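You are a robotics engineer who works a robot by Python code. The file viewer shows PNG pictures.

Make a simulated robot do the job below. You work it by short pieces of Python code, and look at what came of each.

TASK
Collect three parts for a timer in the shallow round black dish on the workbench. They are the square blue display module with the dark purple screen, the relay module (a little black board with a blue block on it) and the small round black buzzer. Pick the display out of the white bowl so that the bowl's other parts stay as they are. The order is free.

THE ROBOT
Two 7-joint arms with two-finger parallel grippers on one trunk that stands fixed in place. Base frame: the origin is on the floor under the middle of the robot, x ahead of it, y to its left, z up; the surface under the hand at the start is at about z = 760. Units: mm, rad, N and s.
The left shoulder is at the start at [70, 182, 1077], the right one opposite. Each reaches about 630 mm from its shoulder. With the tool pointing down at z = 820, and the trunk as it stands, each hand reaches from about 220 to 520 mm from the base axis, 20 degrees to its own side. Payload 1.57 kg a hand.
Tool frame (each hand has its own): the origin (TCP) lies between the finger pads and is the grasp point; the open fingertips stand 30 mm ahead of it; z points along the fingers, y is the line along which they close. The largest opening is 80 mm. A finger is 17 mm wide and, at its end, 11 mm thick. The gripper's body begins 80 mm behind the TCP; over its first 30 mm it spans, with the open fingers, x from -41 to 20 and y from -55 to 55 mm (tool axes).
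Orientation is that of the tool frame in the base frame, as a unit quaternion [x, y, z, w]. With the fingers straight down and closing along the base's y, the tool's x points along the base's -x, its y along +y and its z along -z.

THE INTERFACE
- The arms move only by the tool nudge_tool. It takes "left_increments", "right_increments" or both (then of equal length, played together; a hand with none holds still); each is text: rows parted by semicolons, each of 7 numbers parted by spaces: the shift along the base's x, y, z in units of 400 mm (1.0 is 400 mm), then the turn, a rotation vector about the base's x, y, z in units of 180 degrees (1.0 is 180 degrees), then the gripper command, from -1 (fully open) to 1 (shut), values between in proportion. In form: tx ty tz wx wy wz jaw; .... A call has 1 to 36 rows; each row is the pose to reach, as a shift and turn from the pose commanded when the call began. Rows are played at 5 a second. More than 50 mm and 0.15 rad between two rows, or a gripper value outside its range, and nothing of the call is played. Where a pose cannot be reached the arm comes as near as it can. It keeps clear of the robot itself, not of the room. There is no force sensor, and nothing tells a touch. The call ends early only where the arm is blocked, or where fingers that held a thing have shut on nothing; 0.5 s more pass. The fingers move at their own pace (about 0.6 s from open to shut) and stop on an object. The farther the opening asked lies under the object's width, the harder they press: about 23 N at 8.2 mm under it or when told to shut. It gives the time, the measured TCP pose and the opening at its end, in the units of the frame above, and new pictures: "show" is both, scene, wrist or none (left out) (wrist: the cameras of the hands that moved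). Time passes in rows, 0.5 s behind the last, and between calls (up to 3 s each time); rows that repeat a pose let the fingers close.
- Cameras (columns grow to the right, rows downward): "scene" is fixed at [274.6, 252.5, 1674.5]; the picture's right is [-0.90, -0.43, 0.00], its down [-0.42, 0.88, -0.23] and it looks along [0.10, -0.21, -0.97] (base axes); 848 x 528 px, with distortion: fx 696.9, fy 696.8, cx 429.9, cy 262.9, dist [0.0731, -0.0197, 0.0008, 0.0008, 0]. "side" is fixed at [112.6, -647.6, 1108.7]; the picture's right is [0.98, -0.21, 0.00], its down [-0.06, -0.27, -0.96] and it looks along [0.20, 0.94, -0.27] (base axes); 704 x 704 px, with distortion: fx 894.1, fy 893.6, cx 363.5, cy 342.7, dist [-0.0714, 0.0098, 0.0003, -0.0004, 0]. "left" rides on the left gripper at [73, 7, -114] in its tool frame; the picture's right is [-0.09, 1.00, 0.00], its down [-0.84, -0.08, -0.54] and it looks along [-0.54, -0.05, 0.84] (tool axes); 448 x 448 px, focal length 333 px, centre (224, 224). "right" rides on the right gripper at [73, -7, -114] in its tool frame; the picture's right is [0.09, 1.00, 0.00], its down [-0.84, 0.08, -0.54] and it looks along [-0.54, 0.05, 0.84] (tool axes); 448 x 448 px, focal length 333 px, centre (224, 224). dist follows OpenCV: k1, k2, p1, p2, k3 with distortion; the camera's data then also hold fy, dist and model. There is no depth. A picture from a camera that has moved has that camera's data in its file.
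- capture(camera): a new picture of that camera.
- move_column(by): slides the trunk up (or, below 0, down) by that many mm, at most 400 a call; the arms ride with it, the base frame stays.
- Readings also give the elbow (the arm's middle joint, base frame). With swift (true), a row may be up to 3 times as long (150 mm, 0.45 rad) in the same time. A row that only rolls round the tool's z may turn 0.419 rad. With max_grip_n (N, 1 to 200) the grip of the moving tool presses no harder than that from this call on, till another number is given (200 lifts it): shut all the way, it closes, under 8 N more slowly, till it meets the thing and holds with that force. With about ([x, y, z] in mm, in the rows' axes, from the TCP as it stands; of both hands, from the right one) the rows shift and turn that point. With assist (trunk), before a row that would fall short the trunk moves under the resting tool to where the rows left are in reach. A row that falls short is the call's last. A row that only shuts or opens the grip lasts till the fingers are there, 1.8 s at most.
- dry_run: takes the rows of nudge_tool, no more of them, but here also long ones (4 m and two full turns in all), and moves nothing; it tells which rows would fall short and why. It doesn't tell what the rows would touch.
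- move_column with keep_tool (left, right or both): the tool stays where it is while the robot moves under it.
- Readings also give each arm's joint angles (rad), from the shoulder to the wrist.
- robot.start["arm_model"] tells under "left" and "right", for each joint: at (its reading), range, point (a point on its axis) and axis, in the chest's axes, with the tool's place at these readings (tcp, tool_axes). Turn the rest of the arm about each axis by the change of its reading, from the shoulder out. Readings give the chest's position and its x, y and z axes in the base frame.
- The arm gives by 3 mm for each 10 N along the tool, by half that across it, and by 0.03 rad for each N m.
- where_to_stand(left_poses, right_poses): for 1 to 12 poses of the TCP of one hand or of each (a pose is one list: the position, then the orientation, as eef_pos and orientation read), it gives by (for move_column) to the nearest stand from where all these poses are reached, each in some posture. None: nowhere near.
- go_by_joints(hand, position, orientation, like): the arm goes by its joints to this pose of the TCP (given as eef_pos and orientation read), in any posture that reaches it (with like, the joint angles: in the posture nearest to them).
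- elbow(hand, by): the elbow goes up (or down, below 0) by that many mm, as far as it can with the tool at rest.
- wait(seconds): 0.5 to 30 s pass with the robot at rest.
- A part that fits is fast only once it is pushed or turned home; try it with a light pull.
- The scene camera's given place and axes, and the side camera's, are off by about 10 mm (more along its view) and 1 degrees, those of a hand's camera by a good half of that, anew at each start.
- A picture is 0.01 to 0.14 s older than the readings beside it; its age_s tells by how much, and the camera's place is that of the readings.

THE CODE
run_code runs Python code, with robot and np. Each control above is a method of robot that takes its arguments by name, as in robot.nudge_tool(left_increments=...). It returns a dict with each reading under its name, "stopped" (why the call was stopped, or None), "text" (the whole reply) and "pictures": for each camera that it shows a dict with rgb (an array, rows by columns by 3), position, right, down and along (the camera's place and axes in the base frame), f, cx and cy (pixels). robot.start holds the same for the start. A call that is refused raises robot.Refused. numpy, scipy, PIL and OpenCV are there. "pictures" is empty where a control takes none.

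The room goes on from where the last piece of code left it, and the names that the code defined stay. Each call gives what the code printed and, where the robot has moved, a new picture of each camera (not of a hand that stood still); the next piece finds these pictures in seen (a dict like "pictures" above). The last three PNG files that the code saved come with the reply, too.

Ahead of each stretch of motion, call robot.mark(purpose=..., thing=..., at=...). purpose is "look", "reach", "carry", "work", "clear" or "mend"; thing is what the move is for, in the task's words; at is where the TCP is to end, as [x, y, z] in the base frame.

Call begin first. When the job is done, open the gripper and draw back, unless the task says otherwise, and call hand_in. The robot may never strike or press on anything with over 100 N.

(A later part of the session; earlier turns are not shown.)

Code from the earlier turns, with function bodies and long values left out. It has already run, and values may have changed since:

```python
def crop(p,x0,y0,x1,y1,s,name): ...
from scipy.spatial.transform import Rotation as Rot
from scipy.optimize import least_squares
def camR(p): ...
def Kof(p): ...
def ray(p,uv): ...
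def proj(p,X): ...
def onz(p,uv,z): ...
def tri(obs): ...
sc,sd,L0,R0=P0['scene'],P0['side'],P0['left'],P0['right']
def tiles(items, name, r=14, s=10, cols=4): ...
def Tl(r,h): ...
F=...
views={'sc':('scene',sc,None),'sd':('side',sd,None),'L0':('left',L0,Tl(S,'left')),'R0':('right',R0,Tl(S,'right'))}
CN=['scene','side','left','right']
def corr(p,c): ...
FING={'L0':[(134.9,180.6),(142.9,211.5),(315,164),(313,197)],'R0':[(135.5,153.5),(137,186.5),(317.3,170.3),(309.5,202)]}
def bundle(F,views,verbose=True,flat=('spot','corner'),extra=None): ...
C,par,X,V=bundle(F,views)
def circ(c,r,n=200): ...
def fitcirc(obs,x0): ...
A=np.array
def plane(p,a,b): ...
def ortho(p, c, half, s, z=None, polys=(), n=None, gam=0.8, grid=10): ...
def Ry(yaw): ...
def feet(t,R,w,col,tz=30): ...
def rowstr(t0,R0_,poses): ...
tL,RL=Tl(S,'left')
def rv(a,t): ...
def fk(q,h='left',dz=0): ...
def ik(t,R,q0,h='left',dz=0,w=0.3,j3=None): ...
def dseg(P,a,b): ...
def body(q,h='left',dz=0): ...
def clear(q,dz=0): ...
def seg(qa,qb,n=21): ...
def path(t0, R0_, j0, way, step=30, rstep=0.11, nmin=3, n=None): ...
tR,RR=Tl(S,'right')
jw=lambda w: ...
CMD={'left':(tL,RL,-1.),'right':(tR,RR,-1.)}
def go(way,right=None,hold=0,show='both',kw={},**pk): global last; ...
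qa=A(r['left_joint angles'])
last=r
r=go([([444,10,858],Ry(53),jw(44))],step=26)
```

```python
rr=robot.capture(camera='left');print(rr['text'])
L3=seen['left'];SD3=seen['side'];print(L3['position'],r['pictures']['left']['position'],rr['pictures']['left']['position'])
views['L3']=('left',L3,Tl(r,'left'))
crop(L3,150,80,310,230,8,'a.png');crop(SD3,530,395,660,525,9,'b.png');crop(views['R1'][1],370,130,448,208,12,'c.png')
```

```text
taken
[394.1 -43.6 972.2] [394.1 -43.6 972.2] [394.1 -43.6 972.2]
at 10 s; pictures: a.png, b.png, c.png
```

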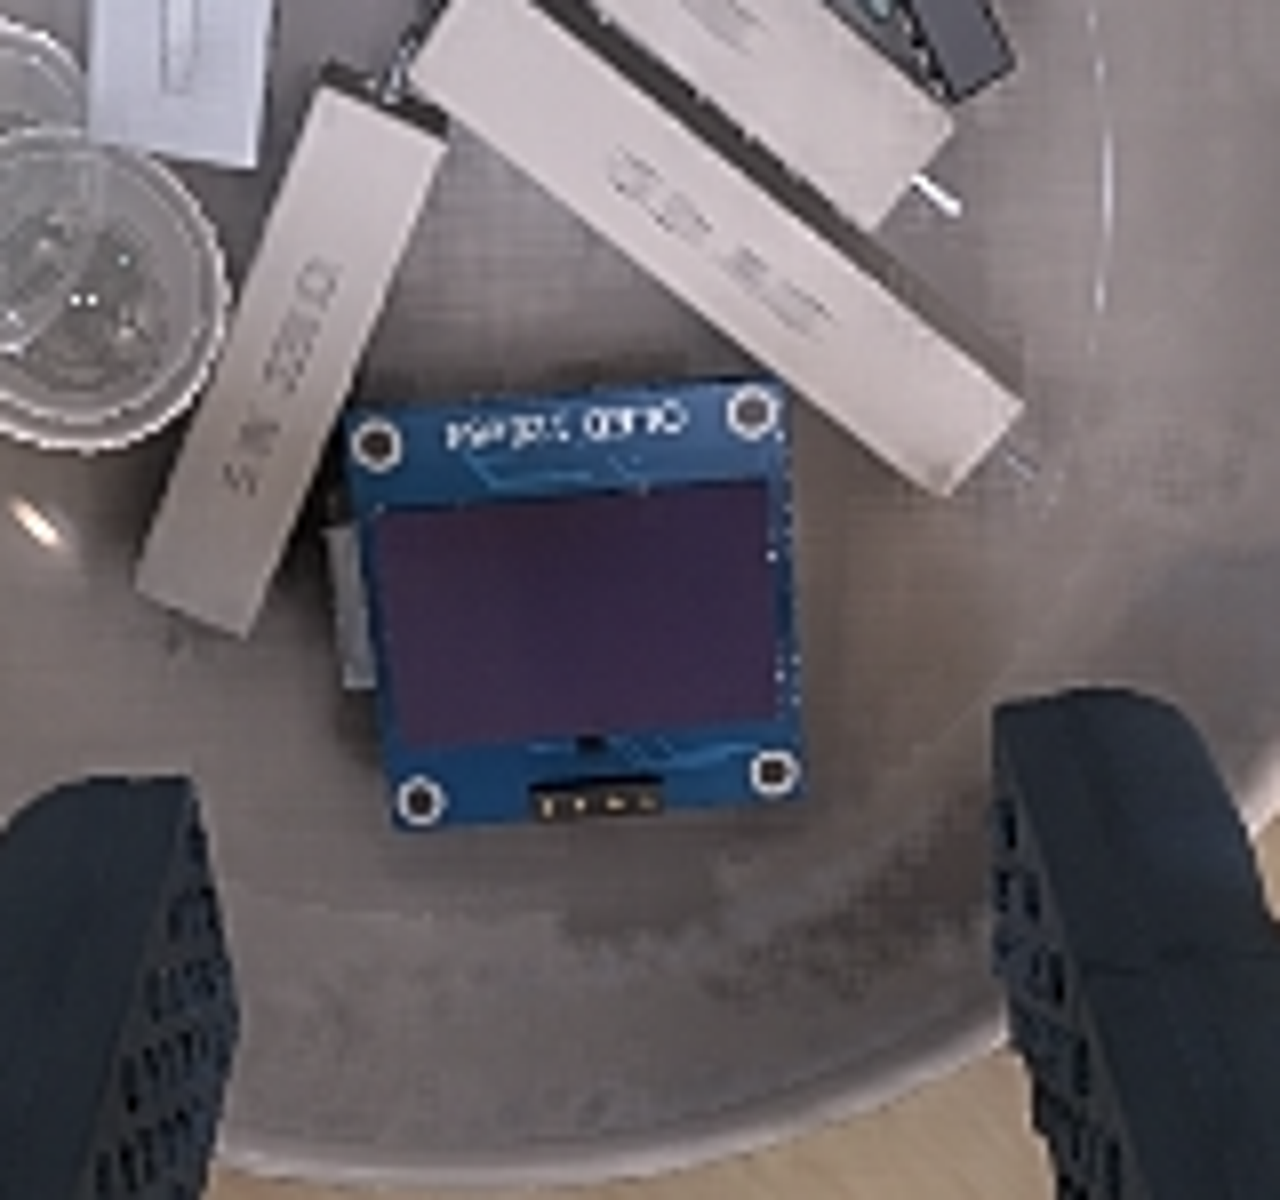

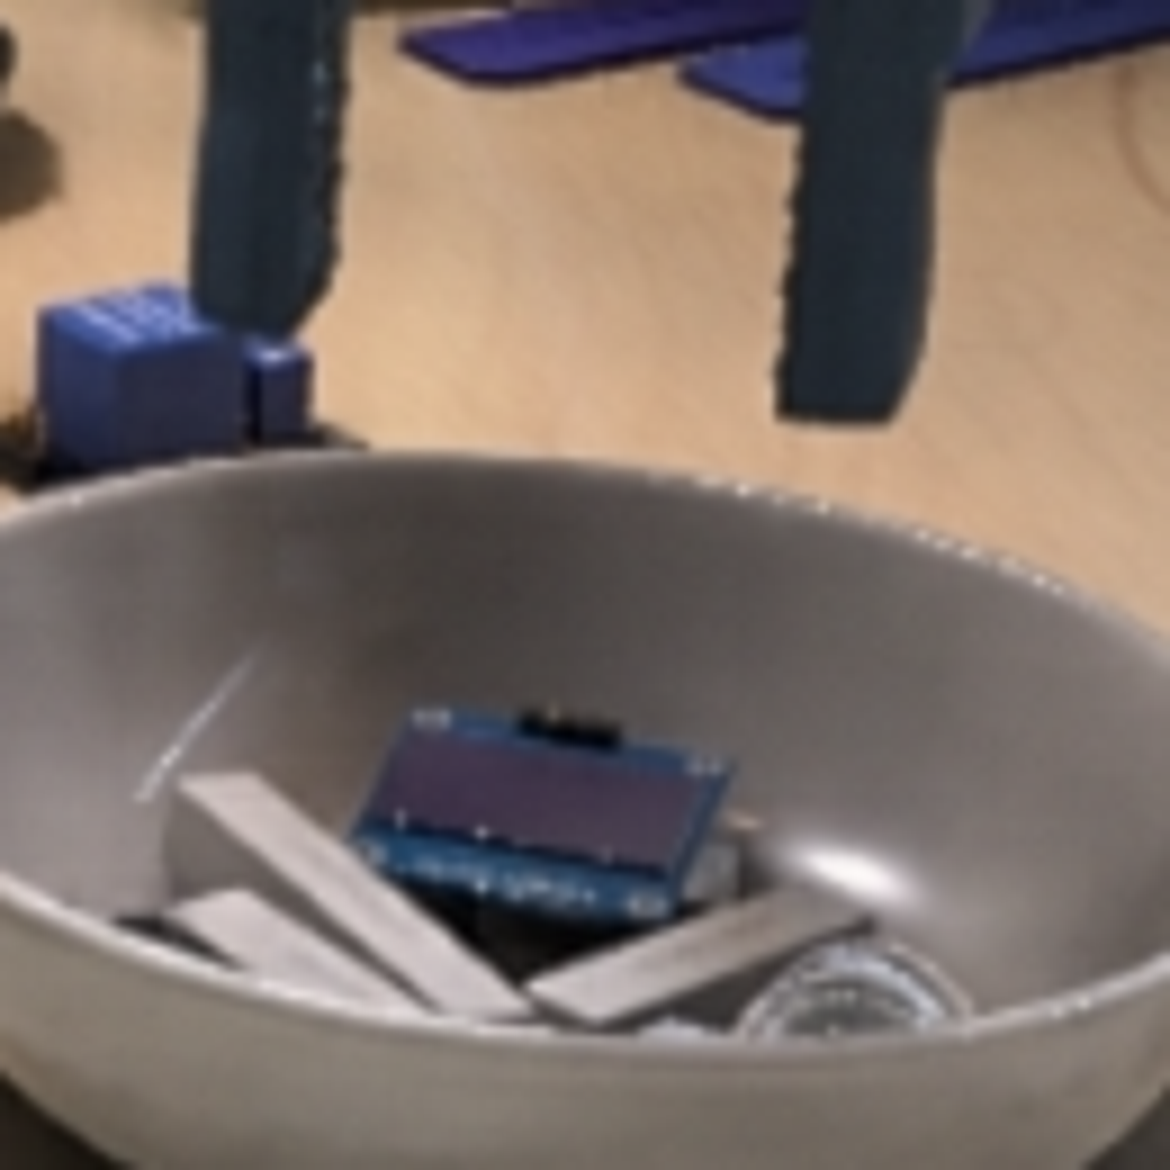

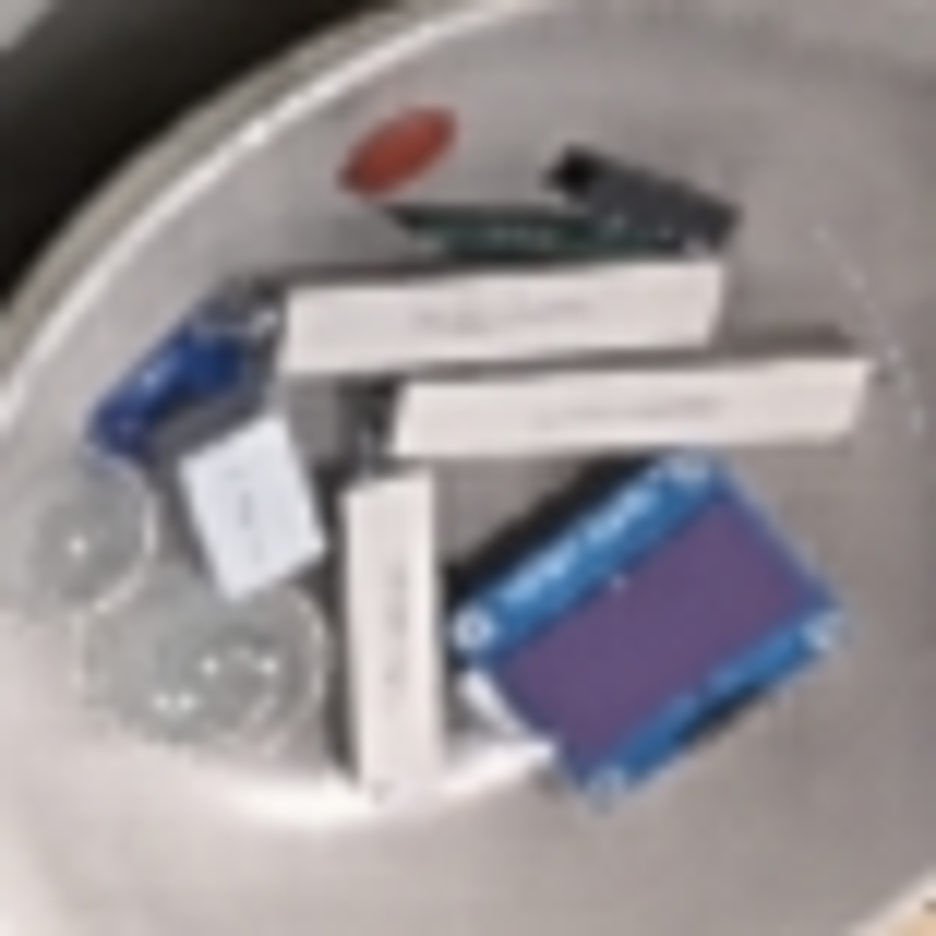

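```python
def add(v,o,s,d):
    for n,uv in d.items(): F.setdefault(n,{})[v]=(o[0]+uv[0]/s,o[1]+uv[1]/s)
add('L3',(150,80),8,dict(d2=(377,443),d1=(752,412),d4=(773,772),d3=(420,802),res=(947,496),res2=(1024,408),res3=(405,82),b1=(322,86),b2=(447,141),b3=(246,637),b4=(134,592),g1=(325,530),g2=(345,688)))
add('R1',(370,130),12,dict(d1=(687,470),d2=(474,630),d3=(607,786),d4=(822,630),res=(852,434),res2=(870,357),res3=(392,456),b1=(345,490),b2=(432,470),cap=(398,151),g1=(458,683)))
add('sd',(530,395),9,dict(d4=(432,717),d3=(705,767),d2=(647,905),d1=(372,858),res=(254,772),res2=(180,777),b2=(524,990),b1=(592,1021),b4=(870,919),b3=(795,888),g2=(738,845)))
cv=lambda v:corr(views[v][1],C[views[v][0]])
cand=[('L1',n) for n in('rh1','rh2','rh3','cap','led','spot','corner')]+[('L2',n) for n in('rh1','rh2','rh3','cap','spot')]+[('L3','cap'),('R1','buz'),('R1','mmC')]
tiles([(views[v][1],proj(cv(v),X[n])[0],n+' '+v) for v,n in cand],'a.png',cols=5)
crop(L3,110,150,340,260,6,'b.png')
```

```text
at 10 s; pictures: a.png, b.png
```

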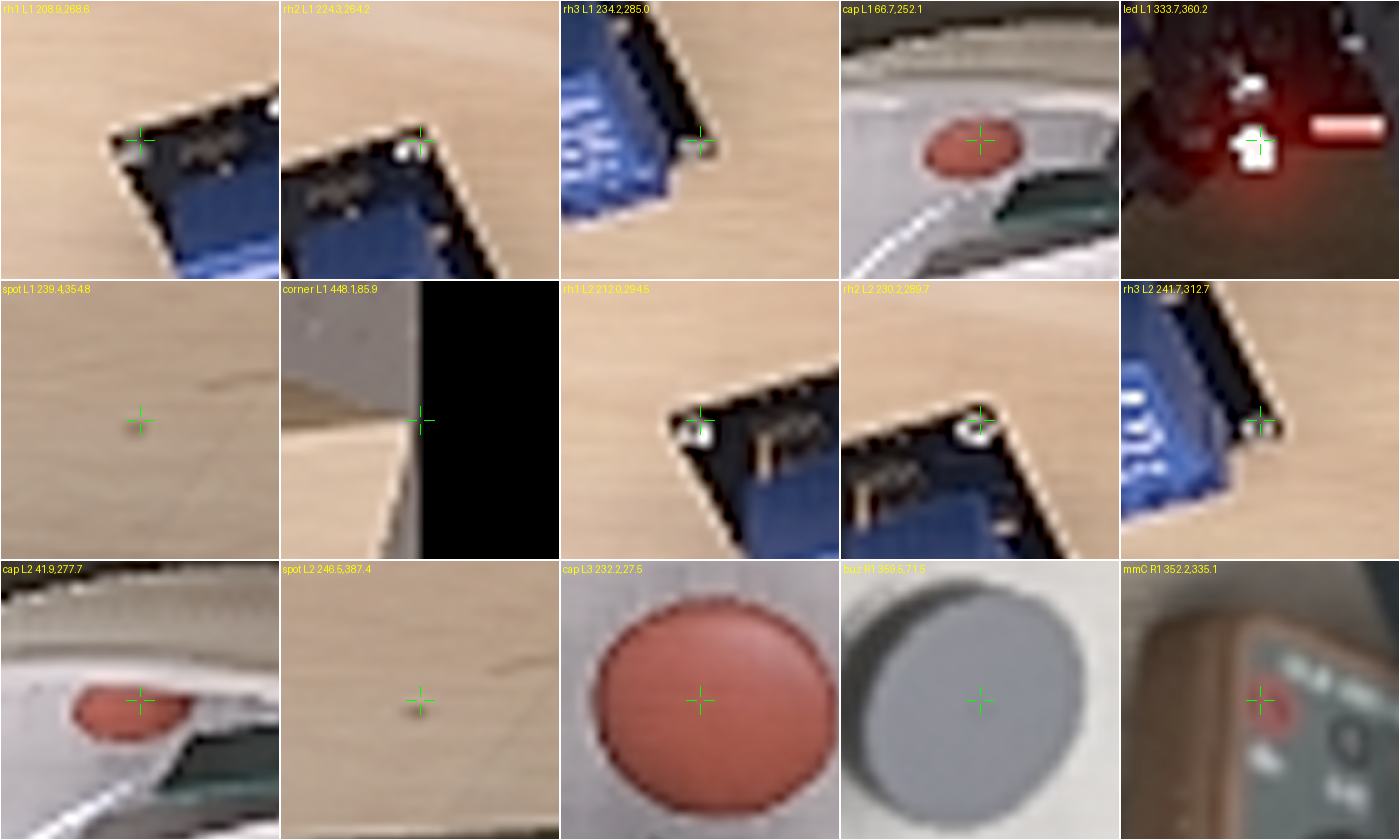

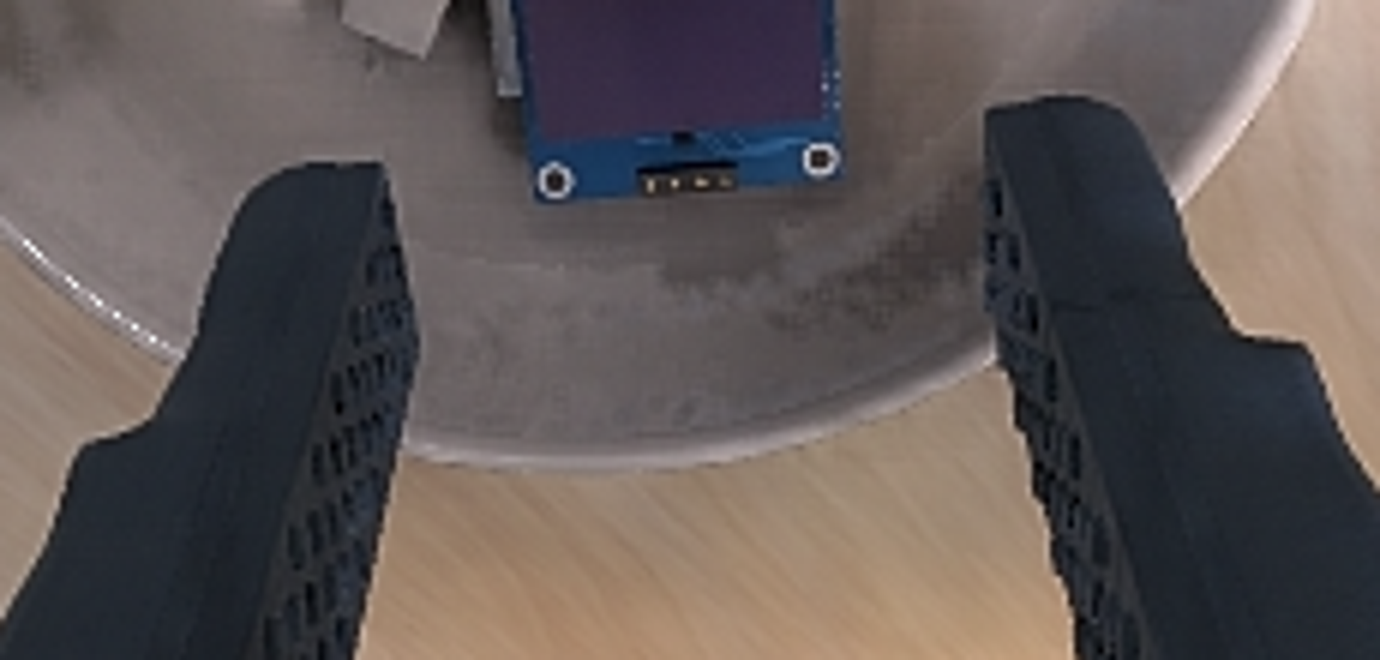

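```python
offs=[(-0.9,1.2),(-0.9,1.0),(-0.4,0.6),(-0.7,0.8),(-0.6,0.8),(-0.3,0.7),(-1.0,-0.1),(-0.7,1.2),(-0.6,0.8),(-0.1,0.7),None,(-0.4,1.0),(1.6,0.6),(-0.5,0.6),(0.6,0.8)]
for (v,n),o in zip(cand,offs):
    if o: F[n][v]=tuple(proj(cv(v),X[n])[0]+o)
FO=[]
SG=[(1,-1,0),(-1,-1,0),(1,1,0),(-1,1,0)]
for v,w in(('L0',80),('R0',79.7)):
    for s,uv in zip(SG,FING[v]): FO.append((v,v,w,s,uv,0.7))
for s,uv in zip(SG,A([110,150])+A([(385,162),(421,345),(984,110),(984,300)])/6): FO.append(('L3','L3',44,s,uv,0.7))
for v,w,uvs in(('L0',80,[(375.3,168),(356.3,161)]),('R0',79.7,[(614.3,179),(555.2,167.3)])):
    FO+=[('sd',v,w,(0,-1,9),uvs[0],1.),('sd',v,w,(0,1,0),uvs[1],0.7)]
for s,uv in zip([(1,-1,0),(1,1,0)],A([530,395])+A([(777,420),(290,340)])/9): FO.append(('sd','L3',44,s,uv,0.5))
def bundle(verbose=True,flat=('spot','corner'),show=None,extra=None):
    names=[n for n in F if len(F[n])>1]; X0=[X[n] if n in X else tri([(cv(v),uv) for v,uv in F[n].items()])[0] for n in names]
    hv=[v for v in views if views[v][2] is not None]
    def un(x):
        C={c:x[6*i:6*i+6] for i,c in enumerate(CN)}
        D={v:x[28+6*i:34+6*i] for i,v in enumerate(hv)}
        V={v:corr(views[v][1],C[views[v][0]]+D.get(v,0)) for v in views}
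        return C,x[24:28],D,dict(zip(names,x[28+6*len(hv):].reshape(-1,3))),V
    def fr(C,par):
        g,w,tz,zt=par;o=[];VV={v:corr(views[v][1],C[views[v][0]]) for v in {f[0] for f in FO}}
        for v,hvw,wd,s,uv,sg in FO:
            t,R=views[hvw][2];o.append((proj(VV[v],t+R@[s[0]*w,s[1]*(wd/2+g+s[2]),tz])[0]-uv)/sg)
        return A(o)
    def res(x):
        C,par,D,X,V=un(x);r=[];g,w,tz,zt=par
        for v in views:
            ns=[n for n in names if v in F[n]]
            if ns: r+=list(((proj(V[v],[X[n] for n in ns])-np.array([F[n][v] for n in ns]))/0.35).ravel())
        for c in CN:
            s=(7,0.012) if c in('scene','side') else (4,0.007)
            r+=list(C[c][:3]/s[0]/np.array([1,1,1.5]))+list(C[c][3:]/s[1])
        for v in hv: r+=list(D[v][:3]/0.3)+list(D[v][3:]/0.0012)
        r+=list(fr(C,par).ravel())
        r+=[g/2,(w-8.5)/1,(tz-30)/0.5]+[(X[n][2]-zt)/0.3 for n in flat]
        if extra: r+=list(extra(X,zt))
        return np.array(r)
    x0=np.r_[np.ravel([C[c] for c in CN]),1,8.5,30,760,np.zeros(6*len(hv)),np.ravel(X0)]
    s=least_squares(res,x0,x_scale='jac',loss='soft_l1',f_scale=2,max_nfev=15)
    C_,par,D,X_,V=un(s.x);sig=np.sqrt(np.diag(np.linalg.inv(s.jac.T@s.jac)))
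    print('cost',s.cost,'g,w,tz,zt',np.array(par),sig[24:28]);print('fing',fr(C_,par).round(1).tolist())
    for c in CN: print(c,C_[c][:3],np.degrees(C_[c][3:]))
    for i,n in enumerate(names):
        if show is None or n in show: print(n,X_[n],sig[28+6*len(hv)+3*i:][:3],{v:float(np.round(np.linalg.norm(proj(V[v],X_[n])[0]-F[n][v]),1)) for v in F[n]})
    return C_,par,X_,V
C,par,X,V=bundle()
Dp=A([X[k] for k in('d1','d2','d3','d4')]);dc=Dp.mean(0)
ey=(Dp[0]-Dp[1]+Dp[3]-Dp[2]);ex=(Dp[0]-Dp[3]+Dp[1]-Dp[2]);print(np.linalg.norm(ex)/2,np.linalg.norm(ey)/2)
ex/=np.linalg.norm(ex);ey/=np.linalg.norm(ey);u,_,vt=np.linalg.svd(np.c_[ex,ey,np.cross(ex,ey)]);DR=u@vt;print(dc,DR,np.degrees(np.arctan2(-DR[1,0],-DR[0,0])))
def onpl(p,uv,c,n):
    o,v=ray(p,uv);return o+v*((c-o)@n)/(v@n)
for uv in[(785,374),(342,409),(392,830),(803,797)]:
    q=onpl(V['L3'],A([150,80])+A(uv)/8,dc,DR[:,2]);print(q,(q-dc)@DR)
for n in('res','res2','res3','b1','b2','b3','b4','g1','g2'):print(n,(X[n]-dc)@DR)
```

```text
cost 46.76275457409604 g,w,tz,zt [  0.69   8.12  29.97 759.23] [0.17 0.12 0.5  0.94]
fing [[-0.7, 1.1], [-0.6, 0.3], [-0.5, 2.5], [-0.5, 1.0], [0.1, -0.5], [0.1, 0.3], [0.3, 0.1], [-0.6, 0.1], [0.4, -1.1], [0.2, -0.8], [0.7, -1.0], [1.2, -1.0], [0.3, 0.5], [-0.2, -0.1], [1.6, 0.5], [0.6, -0.7], [-1.9, -0.2], [0.0, 0.6]]
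scene [ 3.8  -0.89  0.88] [ 0.3  -0.2   0.58]
side [ 2.43 -2.73 -3.77] [-0.04 -0.78 -0.04]
left [-1.61 -2.06  6.72] [-0.65  0.14  0.13]
right [-2.41  6.97  8.85] [ 0.62  0.08 -0.5 ]
buz [ 322.58 -116.64  773.58] [0.45 0.55 0.8 ] {'sc': 0.2, 'sd': 0.1, 'R0': 0.5, 'R1': 0.5}
cap [399.06 -31.77 769.17] [0.42 0.44 0.89] {'sc': 0.3, 'L0': 0.0, 'R0': 0.1, 'R1': 0.0, 'L1': 0.1, 'L3': 0.1}
mmA [719.31  73.5  793.68] [1.16 0.74 1.39] {'sc': 0.1, 'L0': 0.1, 'R0': 0.2}
mmB [735.23 108.25 793.29] [1.23 0.78 1.42] {'sc': 0.2, 'L0': 0.1, 'R0': 0.3}
mmC [751.7    5.47 786.54] [1.17 0.76 1.33] {'sc': 0.2, 'L0': 0.4, 'R0': 0.3, 'R1': 0.3}
rh1 [448.34 133.32 760.99] [0.57 0.51 0.94] {'sc': 0.5, 'L0': 0.1, 'R0': 0.2, 'L1': 0.2, 'L2': 0.0}
rh2 [442.57 153.56 761.11] [0.58 0.51 0.94] {'sc': 0.3, 'L0': 0.1, 'R0': 0.3, 'L1': 0.2, 'L2': 0.2}
rh3 [479.23 163.78 761.14] [0.79 0.55 1.12] {'sc': 0.1, 'L0': 0.2, 'L1': 0.1, 'L2': 0.2}
rh4 [484.64 143.76 760.38] [0.67 0.67 1.34] {'sc': 0.2, 'R0': 0.2}
led [631.33 303.02 778.87] [0.87 0.85 1.09] {'sc': 0.2, 'L0': 0.2, 'sd': 0.1, 'L1': 0.2}
spot [632.93 160.92 759.14] [0.73 0.69 0.92] {'sc': 0.2, 'L0': 0.3, 'sd': 0.1, 'L1': 0.2, 'L2': 0.1}
corner [249.48 377.14 759.32] [0.6  0.94 0.96] {'L0': 0.3, 'sd': 0.3, 'L1': 0.2}
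bb [571.26 283.59 766.58] [0.77 0.84 1.06] {'sc': 0.4, 'L0': 0.4, 'sd': 0.2}
res [421.72  23.61 779.63] [0.4  0.49 0.75] {'sc': 0.6, 'R0': 0.6, 'sd': 0.6, 'L3': 0.5, 'R1': 0.3}
d1 [428.76  10.3  775.89] [0.4  0.46 0.74] {'R0': 0.1, 'sd': 0.4, 'sc': 0.0, 'L3': 0.4, 'R1': 0.2}
d2 [450.03  -6.21 776.45] [0.41 0.47 0.76] {'R0': 0.2, 'sd': 0.1, 'L3': 0.1, 'R1': 0.2}
d3 [466.33  15.26 779.58] [0.42 0.48 0.75] {'R0': 0.3, 'sd': 0.0, 'sc': 0.1, 'L3': 0.2, 'R1': 0.1}
d4 [444.67  31.54 779.72] [0.42 0.54 0.8 ] {'R0': 0.4, 'sd': 0.1, 'L3': 0.2, 'R1': 0.4}
res2 [413.42  21.61 780.74] [0.39 0.51 0.77] {'L3': 0.1, 'R1': 0.5, 'sd': 0.3}
res3 [431.41 -22.34 774.87] [0.47 0.49 1.31] {'L3': 0.1, 'R1': 0.2}
b1 [435.6  -25.96 775.24] [0.41 0.45 0.74] {'L3': 0.2, 'R1': 0.2, 'sd': 0.4}
b2 [432.07 -17.69 774.92] [0.41 0.46 0.74] {'L3': 0.1, 'R1': 0.3, 'sd': 0.2}
b3 [468.36  -1.77 774.29] [0.46 0.51 0.78] {'L3': 0.3, 'sd': 0.5}
b4 [471.95 -10.   774.48] [0.46 0.5  0.77] {'L3': 0.2, 'sd': 0.4}
g1 [457.92  -3.78 774.56] [0.61 0.6  1.52] {'L3': 0.1, 'R1': 0.2}
g2 [465.51   5.86 775.54] [0.45 0.51 0.78] {'L3': 0.0, 'sd': 0.1}
26.96884169051492 27.01155879827169
[447.45  12.72 777.91] [[-0.6  -0.8   0.08]
 [-0.79  0.61  0.1 ]
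 [-0.13 -0.01 -0.99]] 52.82625229652201
[425.04   9.95 775.73] [15.9  16.18 -0.  ]
[450.2   -9.61 775.94] [ 16.25 -15.69  -0.  ]
[469.52  15.45 780.06] [-15.66 -15.94   0.  ]
[444.35  34.75 779.82] [-15.79  15.79   0.  ]
res [ 6.59 27.05 -2.81]
res2 [13.   32.45 -4.81]
res3 [37.71 -8.43 -1.77]
b1 [ 38.01 -13.95  -2.14]
b2 [33.63 -6.13 -1.31]
b3 [ -0.61 -25.39   3.94]
b4 [  3.71 -33.23   3.24]
g1 [  7.19 -18.3    2.59]
g2 [ -5.09 -18.51   3.21]
at 10 s; pictures: none, as the robot has not moved
```

```python
bowl=fitcirc([(V['sc'],A([260,130])+A([(339,225),(692,225),(535,58),(500,395)])/3.5),(V['sd'],A([460,370])+A([(203,412),(860,468),(470,299)])/4),(V['R0'],A([230,80])+A([(74,510),(835,400),(500,90),(410,824)])/7),(V['L3'],A([110,150])+A([(590,472),(900,415),(1290,55),(100,318)])/6)],[434,-16,800,67]);print('bowl',bowl)
bc=bowl[0]
import matplotlib;matplotlib.use('Agg')
import matplotlib.pyplot as plt
```

```text
bowl (array([433.99, -15.74, 800.36,  67.11]), array([-0.1,  0.8, -0.1, -0.3,  0. , -0.5, -0.7, -0.4,  0.5, -0.2,  0.2,  0.6, -0.8,  0. ,  0.6]))
Traceback (most recent call last):
  File "code18", line 4, in <module>
    import matplotlib;matplotlib.use('Agg')
    ^^^^^^^^^^^^^^^^^
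ModuleNotFoundError: No module named 'matplotlib'
at 10 s; pictures: none, as the robot has not moved
```

```python
crop(sd,500,435,685,550,8,'a.png');crop(L3,50,0,350,240,4.5,'b.png')
```

```text
at 10 s; pictures: a.png, b.png
```

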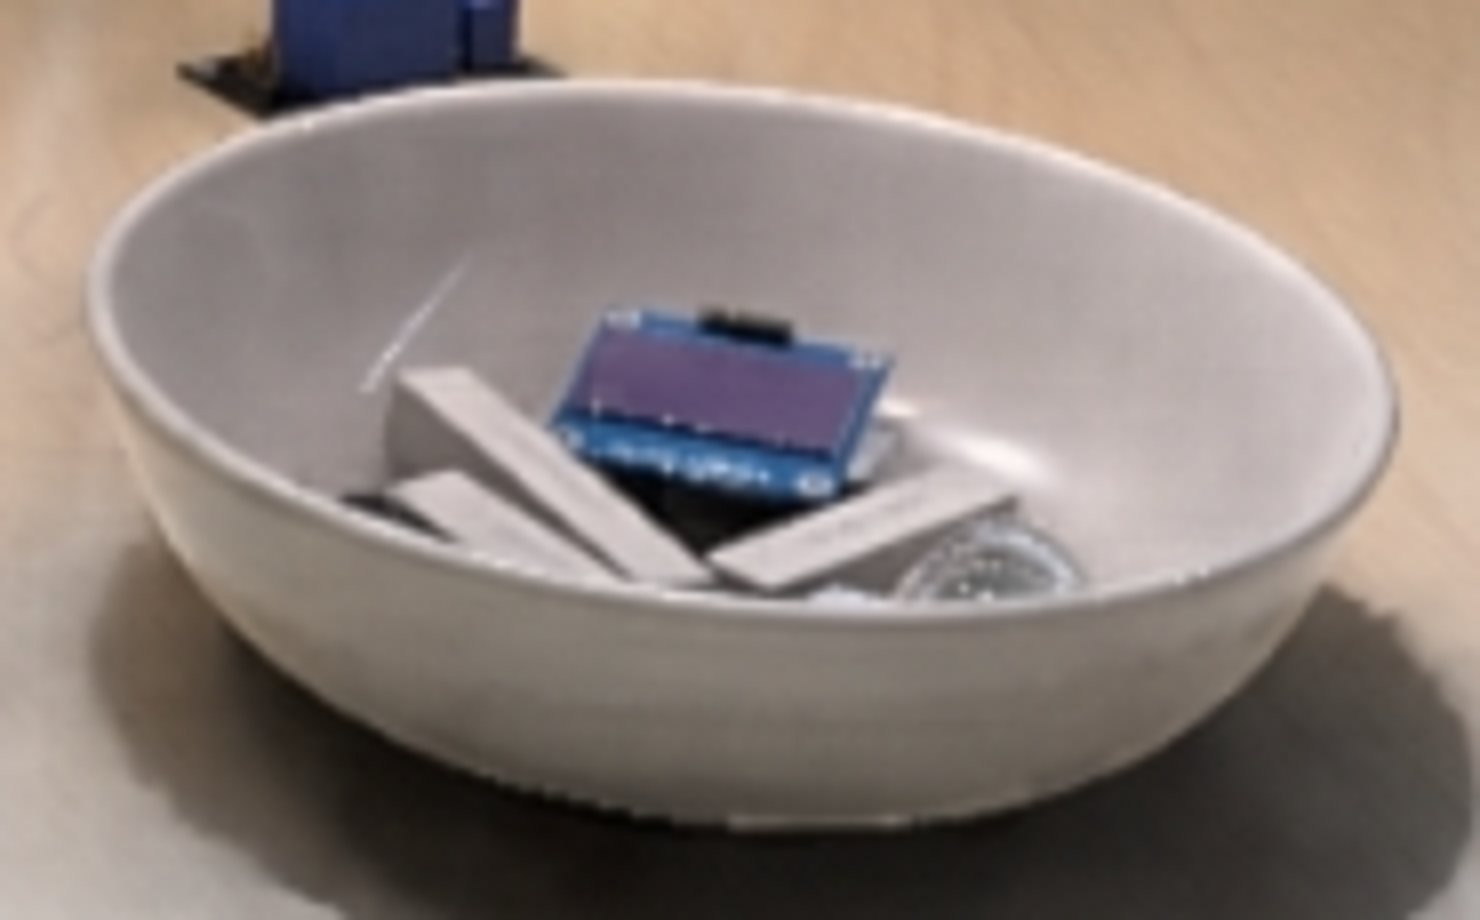

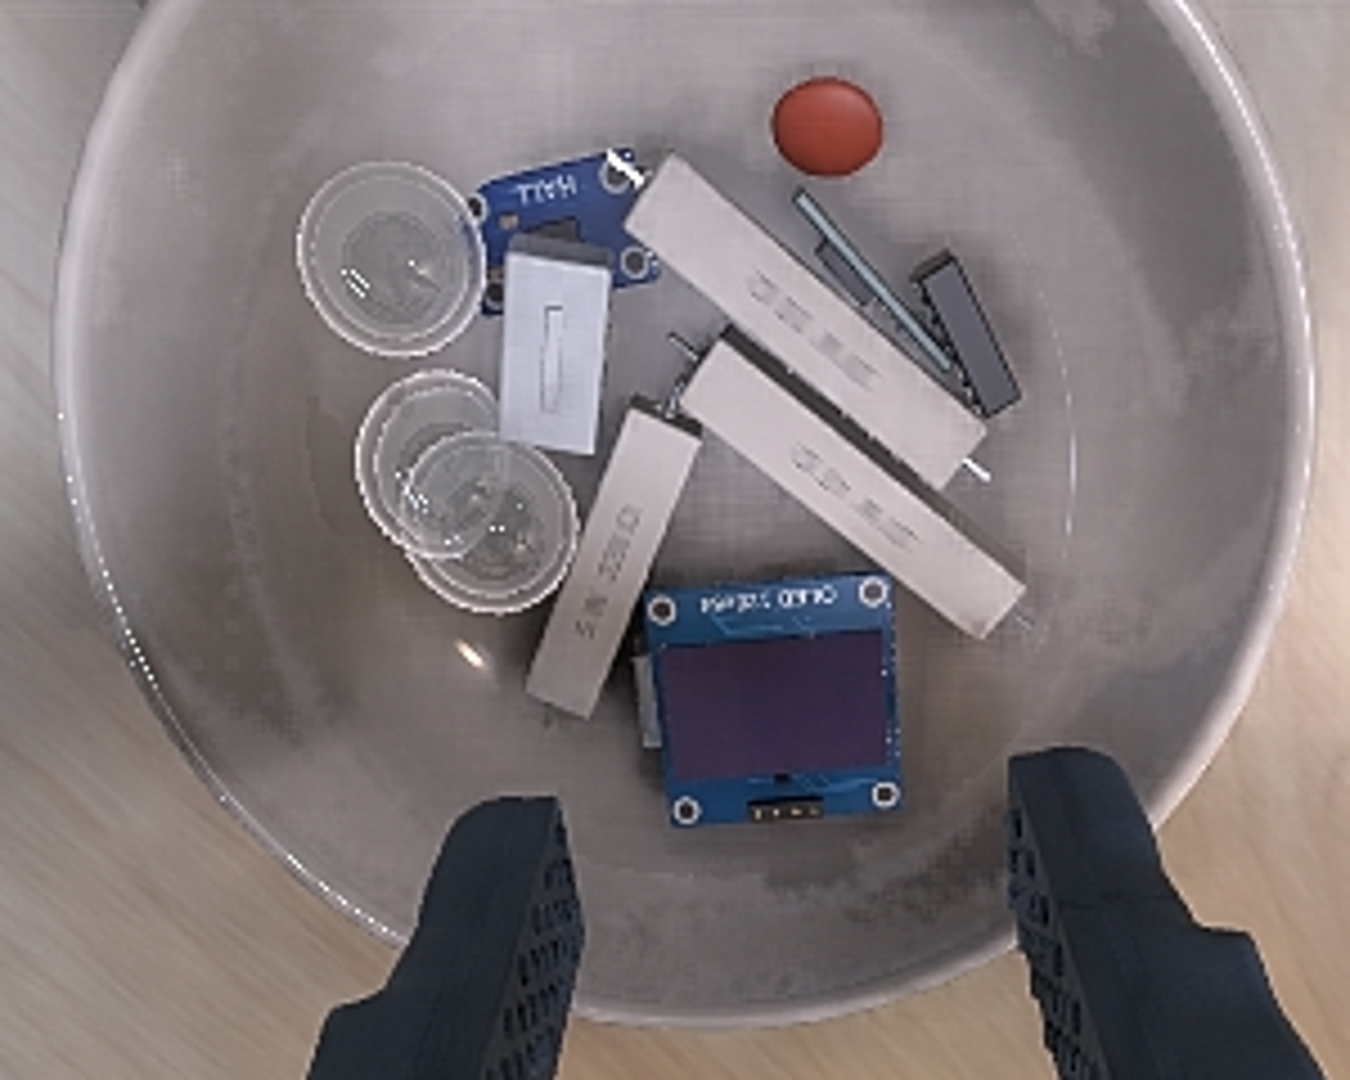

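```python
sil=A([500,435])+A([(115,420),(160,530),(215,610),(290,682),(400,748),(550,797),(700,824),(850,832),(1000,815),(1130,768),(1220,690),(1290,615),(1330,555)])/8
for z in(764,767,770,773,776,779,782,786,790,795):
    rr=A([np.linalg.norm(onz(V['sd'],uv,z)[:2]-bc[:2]) for uv in sil]);print(z,rr.round(1))
for x0 in(0,-2,-4):
    for yy in(26,28.5):
        q=dc+DR@[x0-8.3,yy,2.3];print(x0,yy,q,np.linalg.norm(q[:2]-bc[:2]))
```

```text
764 [78.  60.5 51.7 46.7 43.8 41.5 41.1 42.1 43.9 47.  53.  64.7 76. ]
767 [74.4 59.  52.2 49.2 48.1 47.  46.9 47.4 48.1 49.3 52.7 62.4 72.5]
770 [71.2 58.2 53.4 52.3 52.7 52.5 52.6 52.9 52.6 52.1 53.  60.5 69.4]
773 [68.5 57.9 55.3 55.9 57.5 58.  58.4 58.4 57.4 55.5 54.1 59.4 66.7]
776 [66.3 58.4 57.8 59.8 62.5 63.7 64.2 64.  62.4 59.3 55.8 58.8 64.6]
779 [64.7 59.5 60.7 64.1 67.6 69.3 69.9 69.6 67.5 63.4 58.1 59.  63.2]
782 [63.6 61.3 64.2 68.6 72.9 75.  75.7 75.3 72.7 67.8 61.  59.8 62.3]
786 [63.3 64.5 69.3 74.9 80.  82.5 83.4 82.8 79.8 74.  65.6 61.9 62.2]
790 [64.2 68.6 75.  81.6 87.2 90.1 91.1 90.4 87.  80.5 70.8 65.1 63.3]
795 [ 66.8  74.7  82.6  90.1  96.4  99.7 100.7  99.9  96.2  89.   78.   70.2  66.3]
0 26 [431.92  35.24 776.49] 51.021149055422065
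0 28.5 [429.93  36.75 776.47] 52.648607838765805
-2 26 [433.11  36.82 776.75] 52.56661827097522
-2 28.5 [431.12  38.33 776.73] 54.147741582140284
-4 26 [434.31  38.4  777.01] 54.14062998153583
-4 28.5 [432.32  39.91 776.99] 55.677164819813314
at 10 s; pictures: none, as the robot has not moved
```

```python
gp=dc+DR@[-2,0,2.4-30];pre=gp-DR[:,2]*8
robot.mark(purpose='reach',thing='display module',at=gp.round(1).tolist())
r=go([(pre,DR,jw(35))],n=6)
L4=r['pictures']['left'];SD4=robot.capture(camera='side')['pictures']['side']
views['L4']=('left',L4,Tl(r,'left'))
crop(L4,140,90,320,250,7,'a.png');crop(SD4,530,420,660,530,9,'b.png')
print((proj(cv('L4'),Dp)-[140,90])*7)
```

```text
6 rows; stopped None pos [445.8, 9.9, 812.2] cmd [445.64  10.82 813.47] rot err [0.1  0.27 0.04] w 34.8 q [1.388, -0.131, -1.504, 0.745, 1.253, -1.52, 1.805] elbow [282.4, 131.3, 1040.7] chest [4.0, -2.1, 1079.0]
[[785.16 430.16]
 [371.68 467.31]
 [427.02 822.24]
 [805.89 791.31]]
at 11 s; pictures: scene, left, side, a.png, b.png
```

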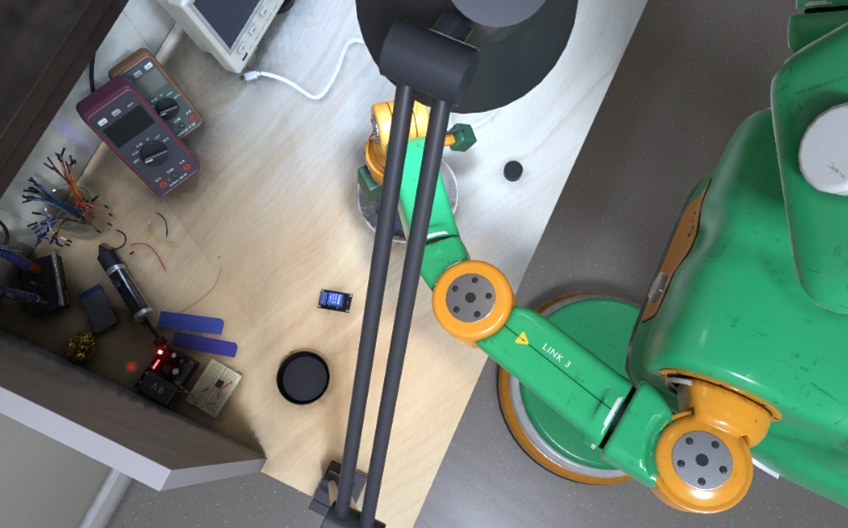

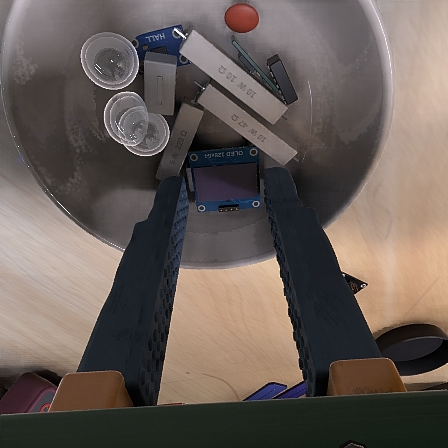

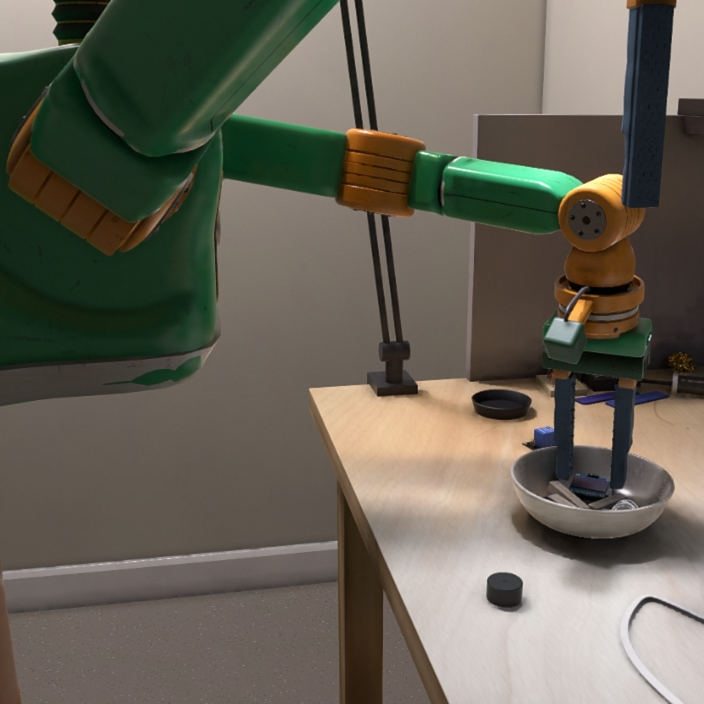

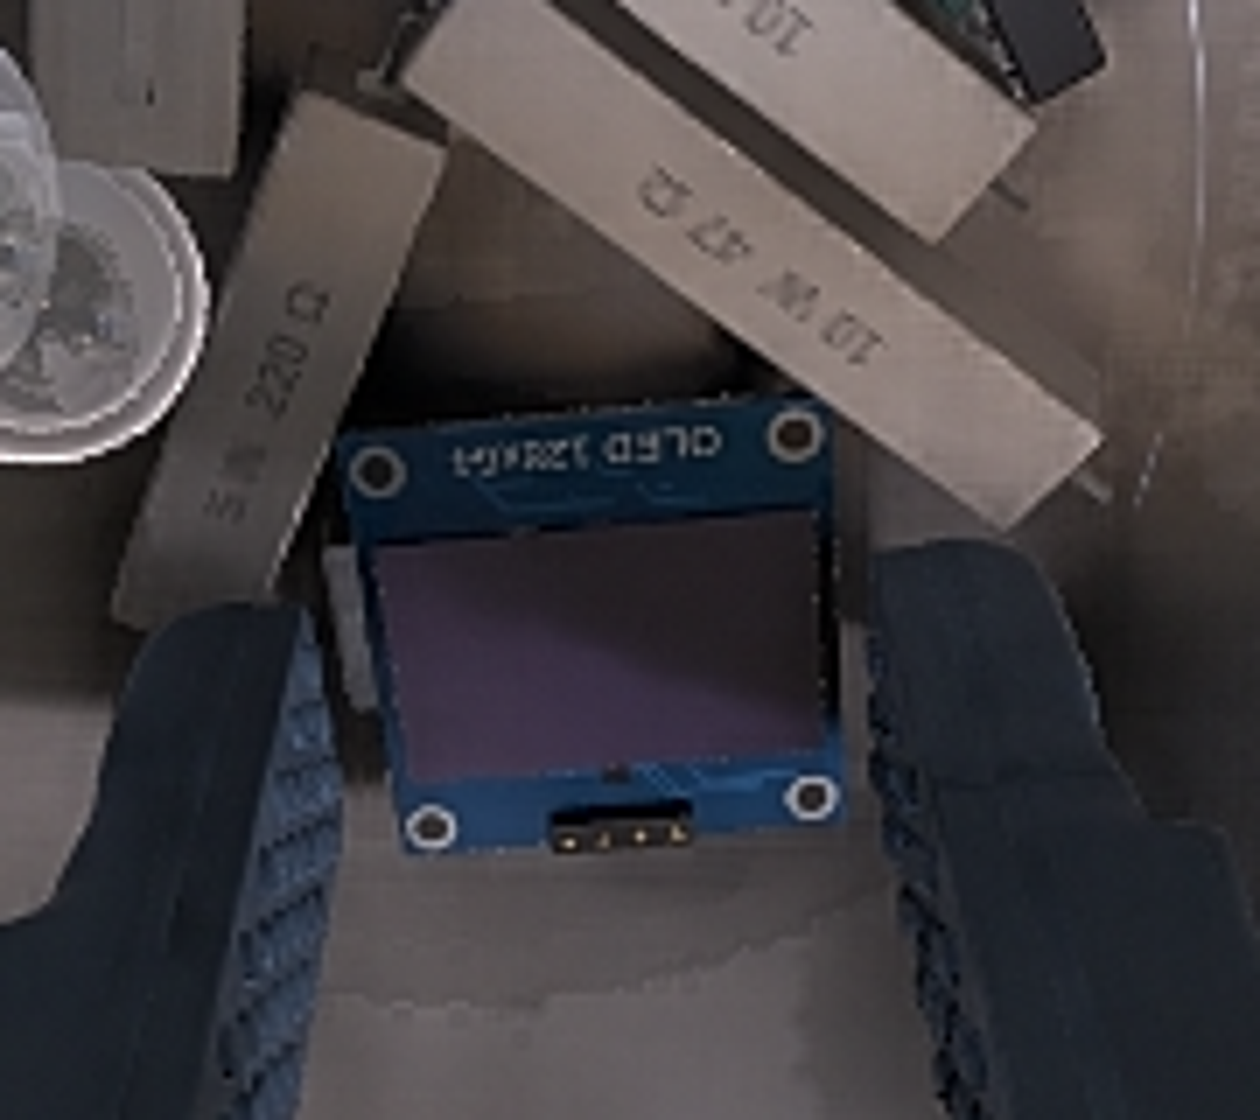

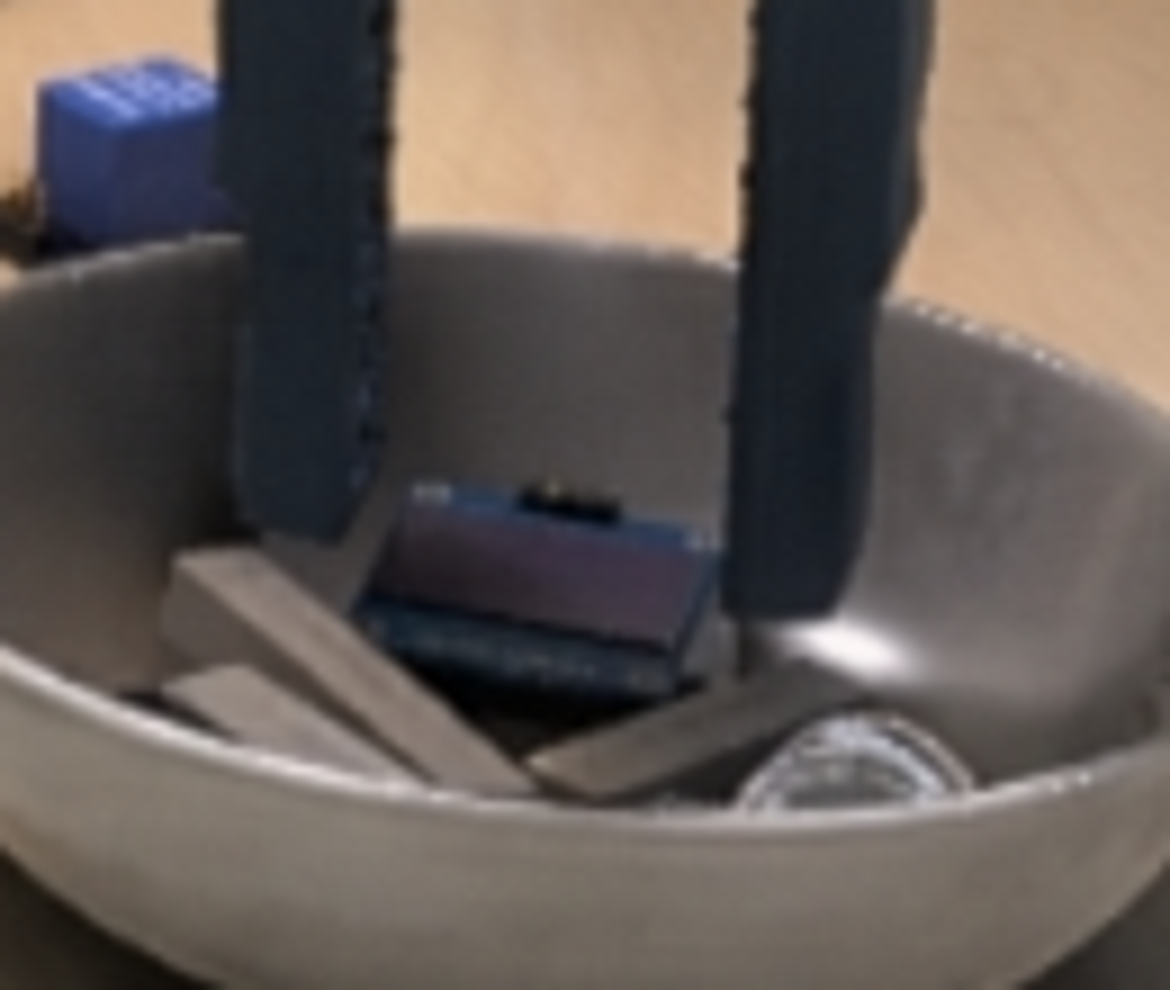

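```python
add('L4',(140,90),7,dict(d1=(795,436),d2=(378,472),d3=(431,828),d4=(812,797),res=(1006,530),res2=(1104,440),res3=(400,80),b1=(301,90),b2=(447,152),g1=(324,547)))
for s,uv in zip(SG,A([140,90])+A([(301,604),(343,815),(872,552),(870,772)])/7): FO.append(('L4','L4',34.8,s,uv,0.6))
for s,uv in zip([(1,-1,0),(1,1,0)],A([530,420])+A([(722,614),(342,546)])/9): FO.append(('sd','L4',34.8,s,uv,0.4))
C,par,X,V=bundle(show=('d1','d2','d3','d4','res','g1','g2','buz'))
Dp=A([X[k] for k in('d1','d2','d3','d4')]);dc=Dp.mean(0)
t,R=Tl(r,'left')
def intool(v,Q):
    t,R=views[v][2];Xc=(np.atleast_2d(Q)-V[v]['position'])@camR(V[v]);p=cv(v);return (Xc@camR(p).T+p['position']-t)@R
print(intool('L4',Dp),intool('L4',dc),(dc-t)@R)
print(intool('L4',A([X[n] for n in('res','g1','g2','b3')])))
print(seen['left']['position'],L4['position'])
```

```text
cost 58.71003672075684 g,w,tz,zt [  0.83   8.1   30.   759.11] [0.12 0.1  0.49 0.84]
fing [[-0.8, 1.9], [-0.7, 0.9], [0.2, 3.3], [0.1, 1.7], [0.0, -0.4], [-0.0, 0.1], [0.3, 0.2], [-0.5, 0.0], [0.3, -0.3], [0.0, -0.1], [1.4, -0.2], [1.8, -0.4], [0.5, 0.5], [-0.1, -0.1], [1.8, 0.6], [0.6, -0.7], [-1.3, -0.4], [0.0, 0.3], [0.6, -1.2], [-0.4, -0.6], [-2.1, -0.6], [0.0, -0.9], [-0.7, 0.3], [0.4, 0.8]]
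scene [ 3.65 -0.52  0.66] [ 0.32 -0.17  0.58]
side [ 2.42 -2.87 -3.94] [-0.05 -0.79 -0.02]
left [-1.67 -2.29  6.67] [-0.65  0.13  0.12]
right [-2.31  7.1   8.45] [ 0.65  0.04 -0.52]
buz [ 322.33 -116.84  773.63] [0.36 0.5  0.74] {'sc': 0.1, 'sd': 0.1, 'R0': 0.5, 'R1': 0.5}
res [421.58  23.41 779.54] [0.29 0.42 0.67] {'sc': 0.7, 'R0': 0.5, 'sd': 0.5, 'L3': 0.5, 'R1': 0.3, 'L4': 0.2}
d1 [428.49  10.29 775.9 ] [0.29 0.38 0.67] {'R0': 0.2, 'sd': 0.6, 'sc': 0.1, 'L3': 0.3, 'R1': 0.3, 'L4': 0.4}
d2 [449.82  -6.28 776.37] [0.31 0.38 0.68] {'R0': 0.2, 'sd': 0.1, 'L3': 0.2, 'R1': 0.2, 'L4': 0.2}
d3 [466.15  15.14 779.56] [0.33 0.4  0.66] {'R0': 0.4, 'sd': 0.1, 'sc': 0.2, 'L3': 0.1, 'R1': 0.1, 'L4': 0.1}
d4 [444.47  31.46 779.71] [0.32 0.46 0.71] {'R0': 0.4, 'sd': 0.0, 'L3': 0.1, 'R1': 0.4, 'L4': 0.2}
g1 [457.89  -3.74 773.69] [0.52 0.49 1.19] {'L3': 0.3, 'R1': 0.3, 'L4': 0.1}
g2 [465.3    5.72 775.48] [0.36 0.44 0.7 ] {'L3': 0.0, 'sd': 0.0}
[[ 14.57  14.31  34.35]
 [ 14.82 -12.7   33.94]
 [-12.31 -12.77  34.2 ]
 [-12.22  14.38  33.95]] [[ 1.22  0.8  34.11]] [ 1.34  0.63 34.42]
[[  7.88  27.73  31.49]
 [  8.31 -17.58  37.5 ]
 [ -3.83 -17.77  37.25]
 [  0.65 -24.66  37.95]]
[386.5 -54.7 917.8] [386.5 -54.7 917.8]
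at 11 s; pictures: none, as the robot has not moved
```

```python
tc,Rc,_=CMD['left'];g2=tc+Rc@[-0.8,0.6,6.7]
r=go([(g2,Rc,jw(35))],n=3,show='none')
r=go([(g2,Rc,1)],n=1,kw=dict(max_grip_n=8))
def look(name,box=(140,90,320,250),sbox=(530,420,660,530),s=7,ss=9):
    p=robot.capture(camera='left')['pictures']['left'];q=robot.capture(camera='side')['pictures']['side']
    PICS[name]=(p,q,Tl(last,'left'))
    for pp,b,k,fn in((p,box,s,'a.png'),(q,sbox,ss,'b.png')):
        g=dict(rgb=(255*(np.asarray(pp['rgb'])/255.)**0.7));crop(g,*b,k,fn)
    return corr(p,C['left']),corr(q,C['side'])
PICS={}
p,q=look('grip')
```

```text
3 rows; stopped None pos [445.1, 11.8, 807.7] cmd [446.21  12.47 806.92] rot err [0.2  0.32 0.05] w 34.6 q [1.375, -0.134, -1.508, 0.726, 1.248, -1.508, 1.794] elbow [280.2, 131.6, 1034.8] chest [2.0, -2.5, 1077.9]
1 rows; stopped None pos [445.0, 12.0, 807.3] cmd [446.21  12.47 806.92] rot err [ 0.16 -0.09 -0.07] w 31.4 q [1.374, -0.122, -1.51, 0.756, 1.241, -1.508, 1.812] elbow [280.6, 132.7, 1037.5] chest [3.2, -0.8, 1078.8]
at 13 s; pictures: scene, left, side, a.png, b.png
```

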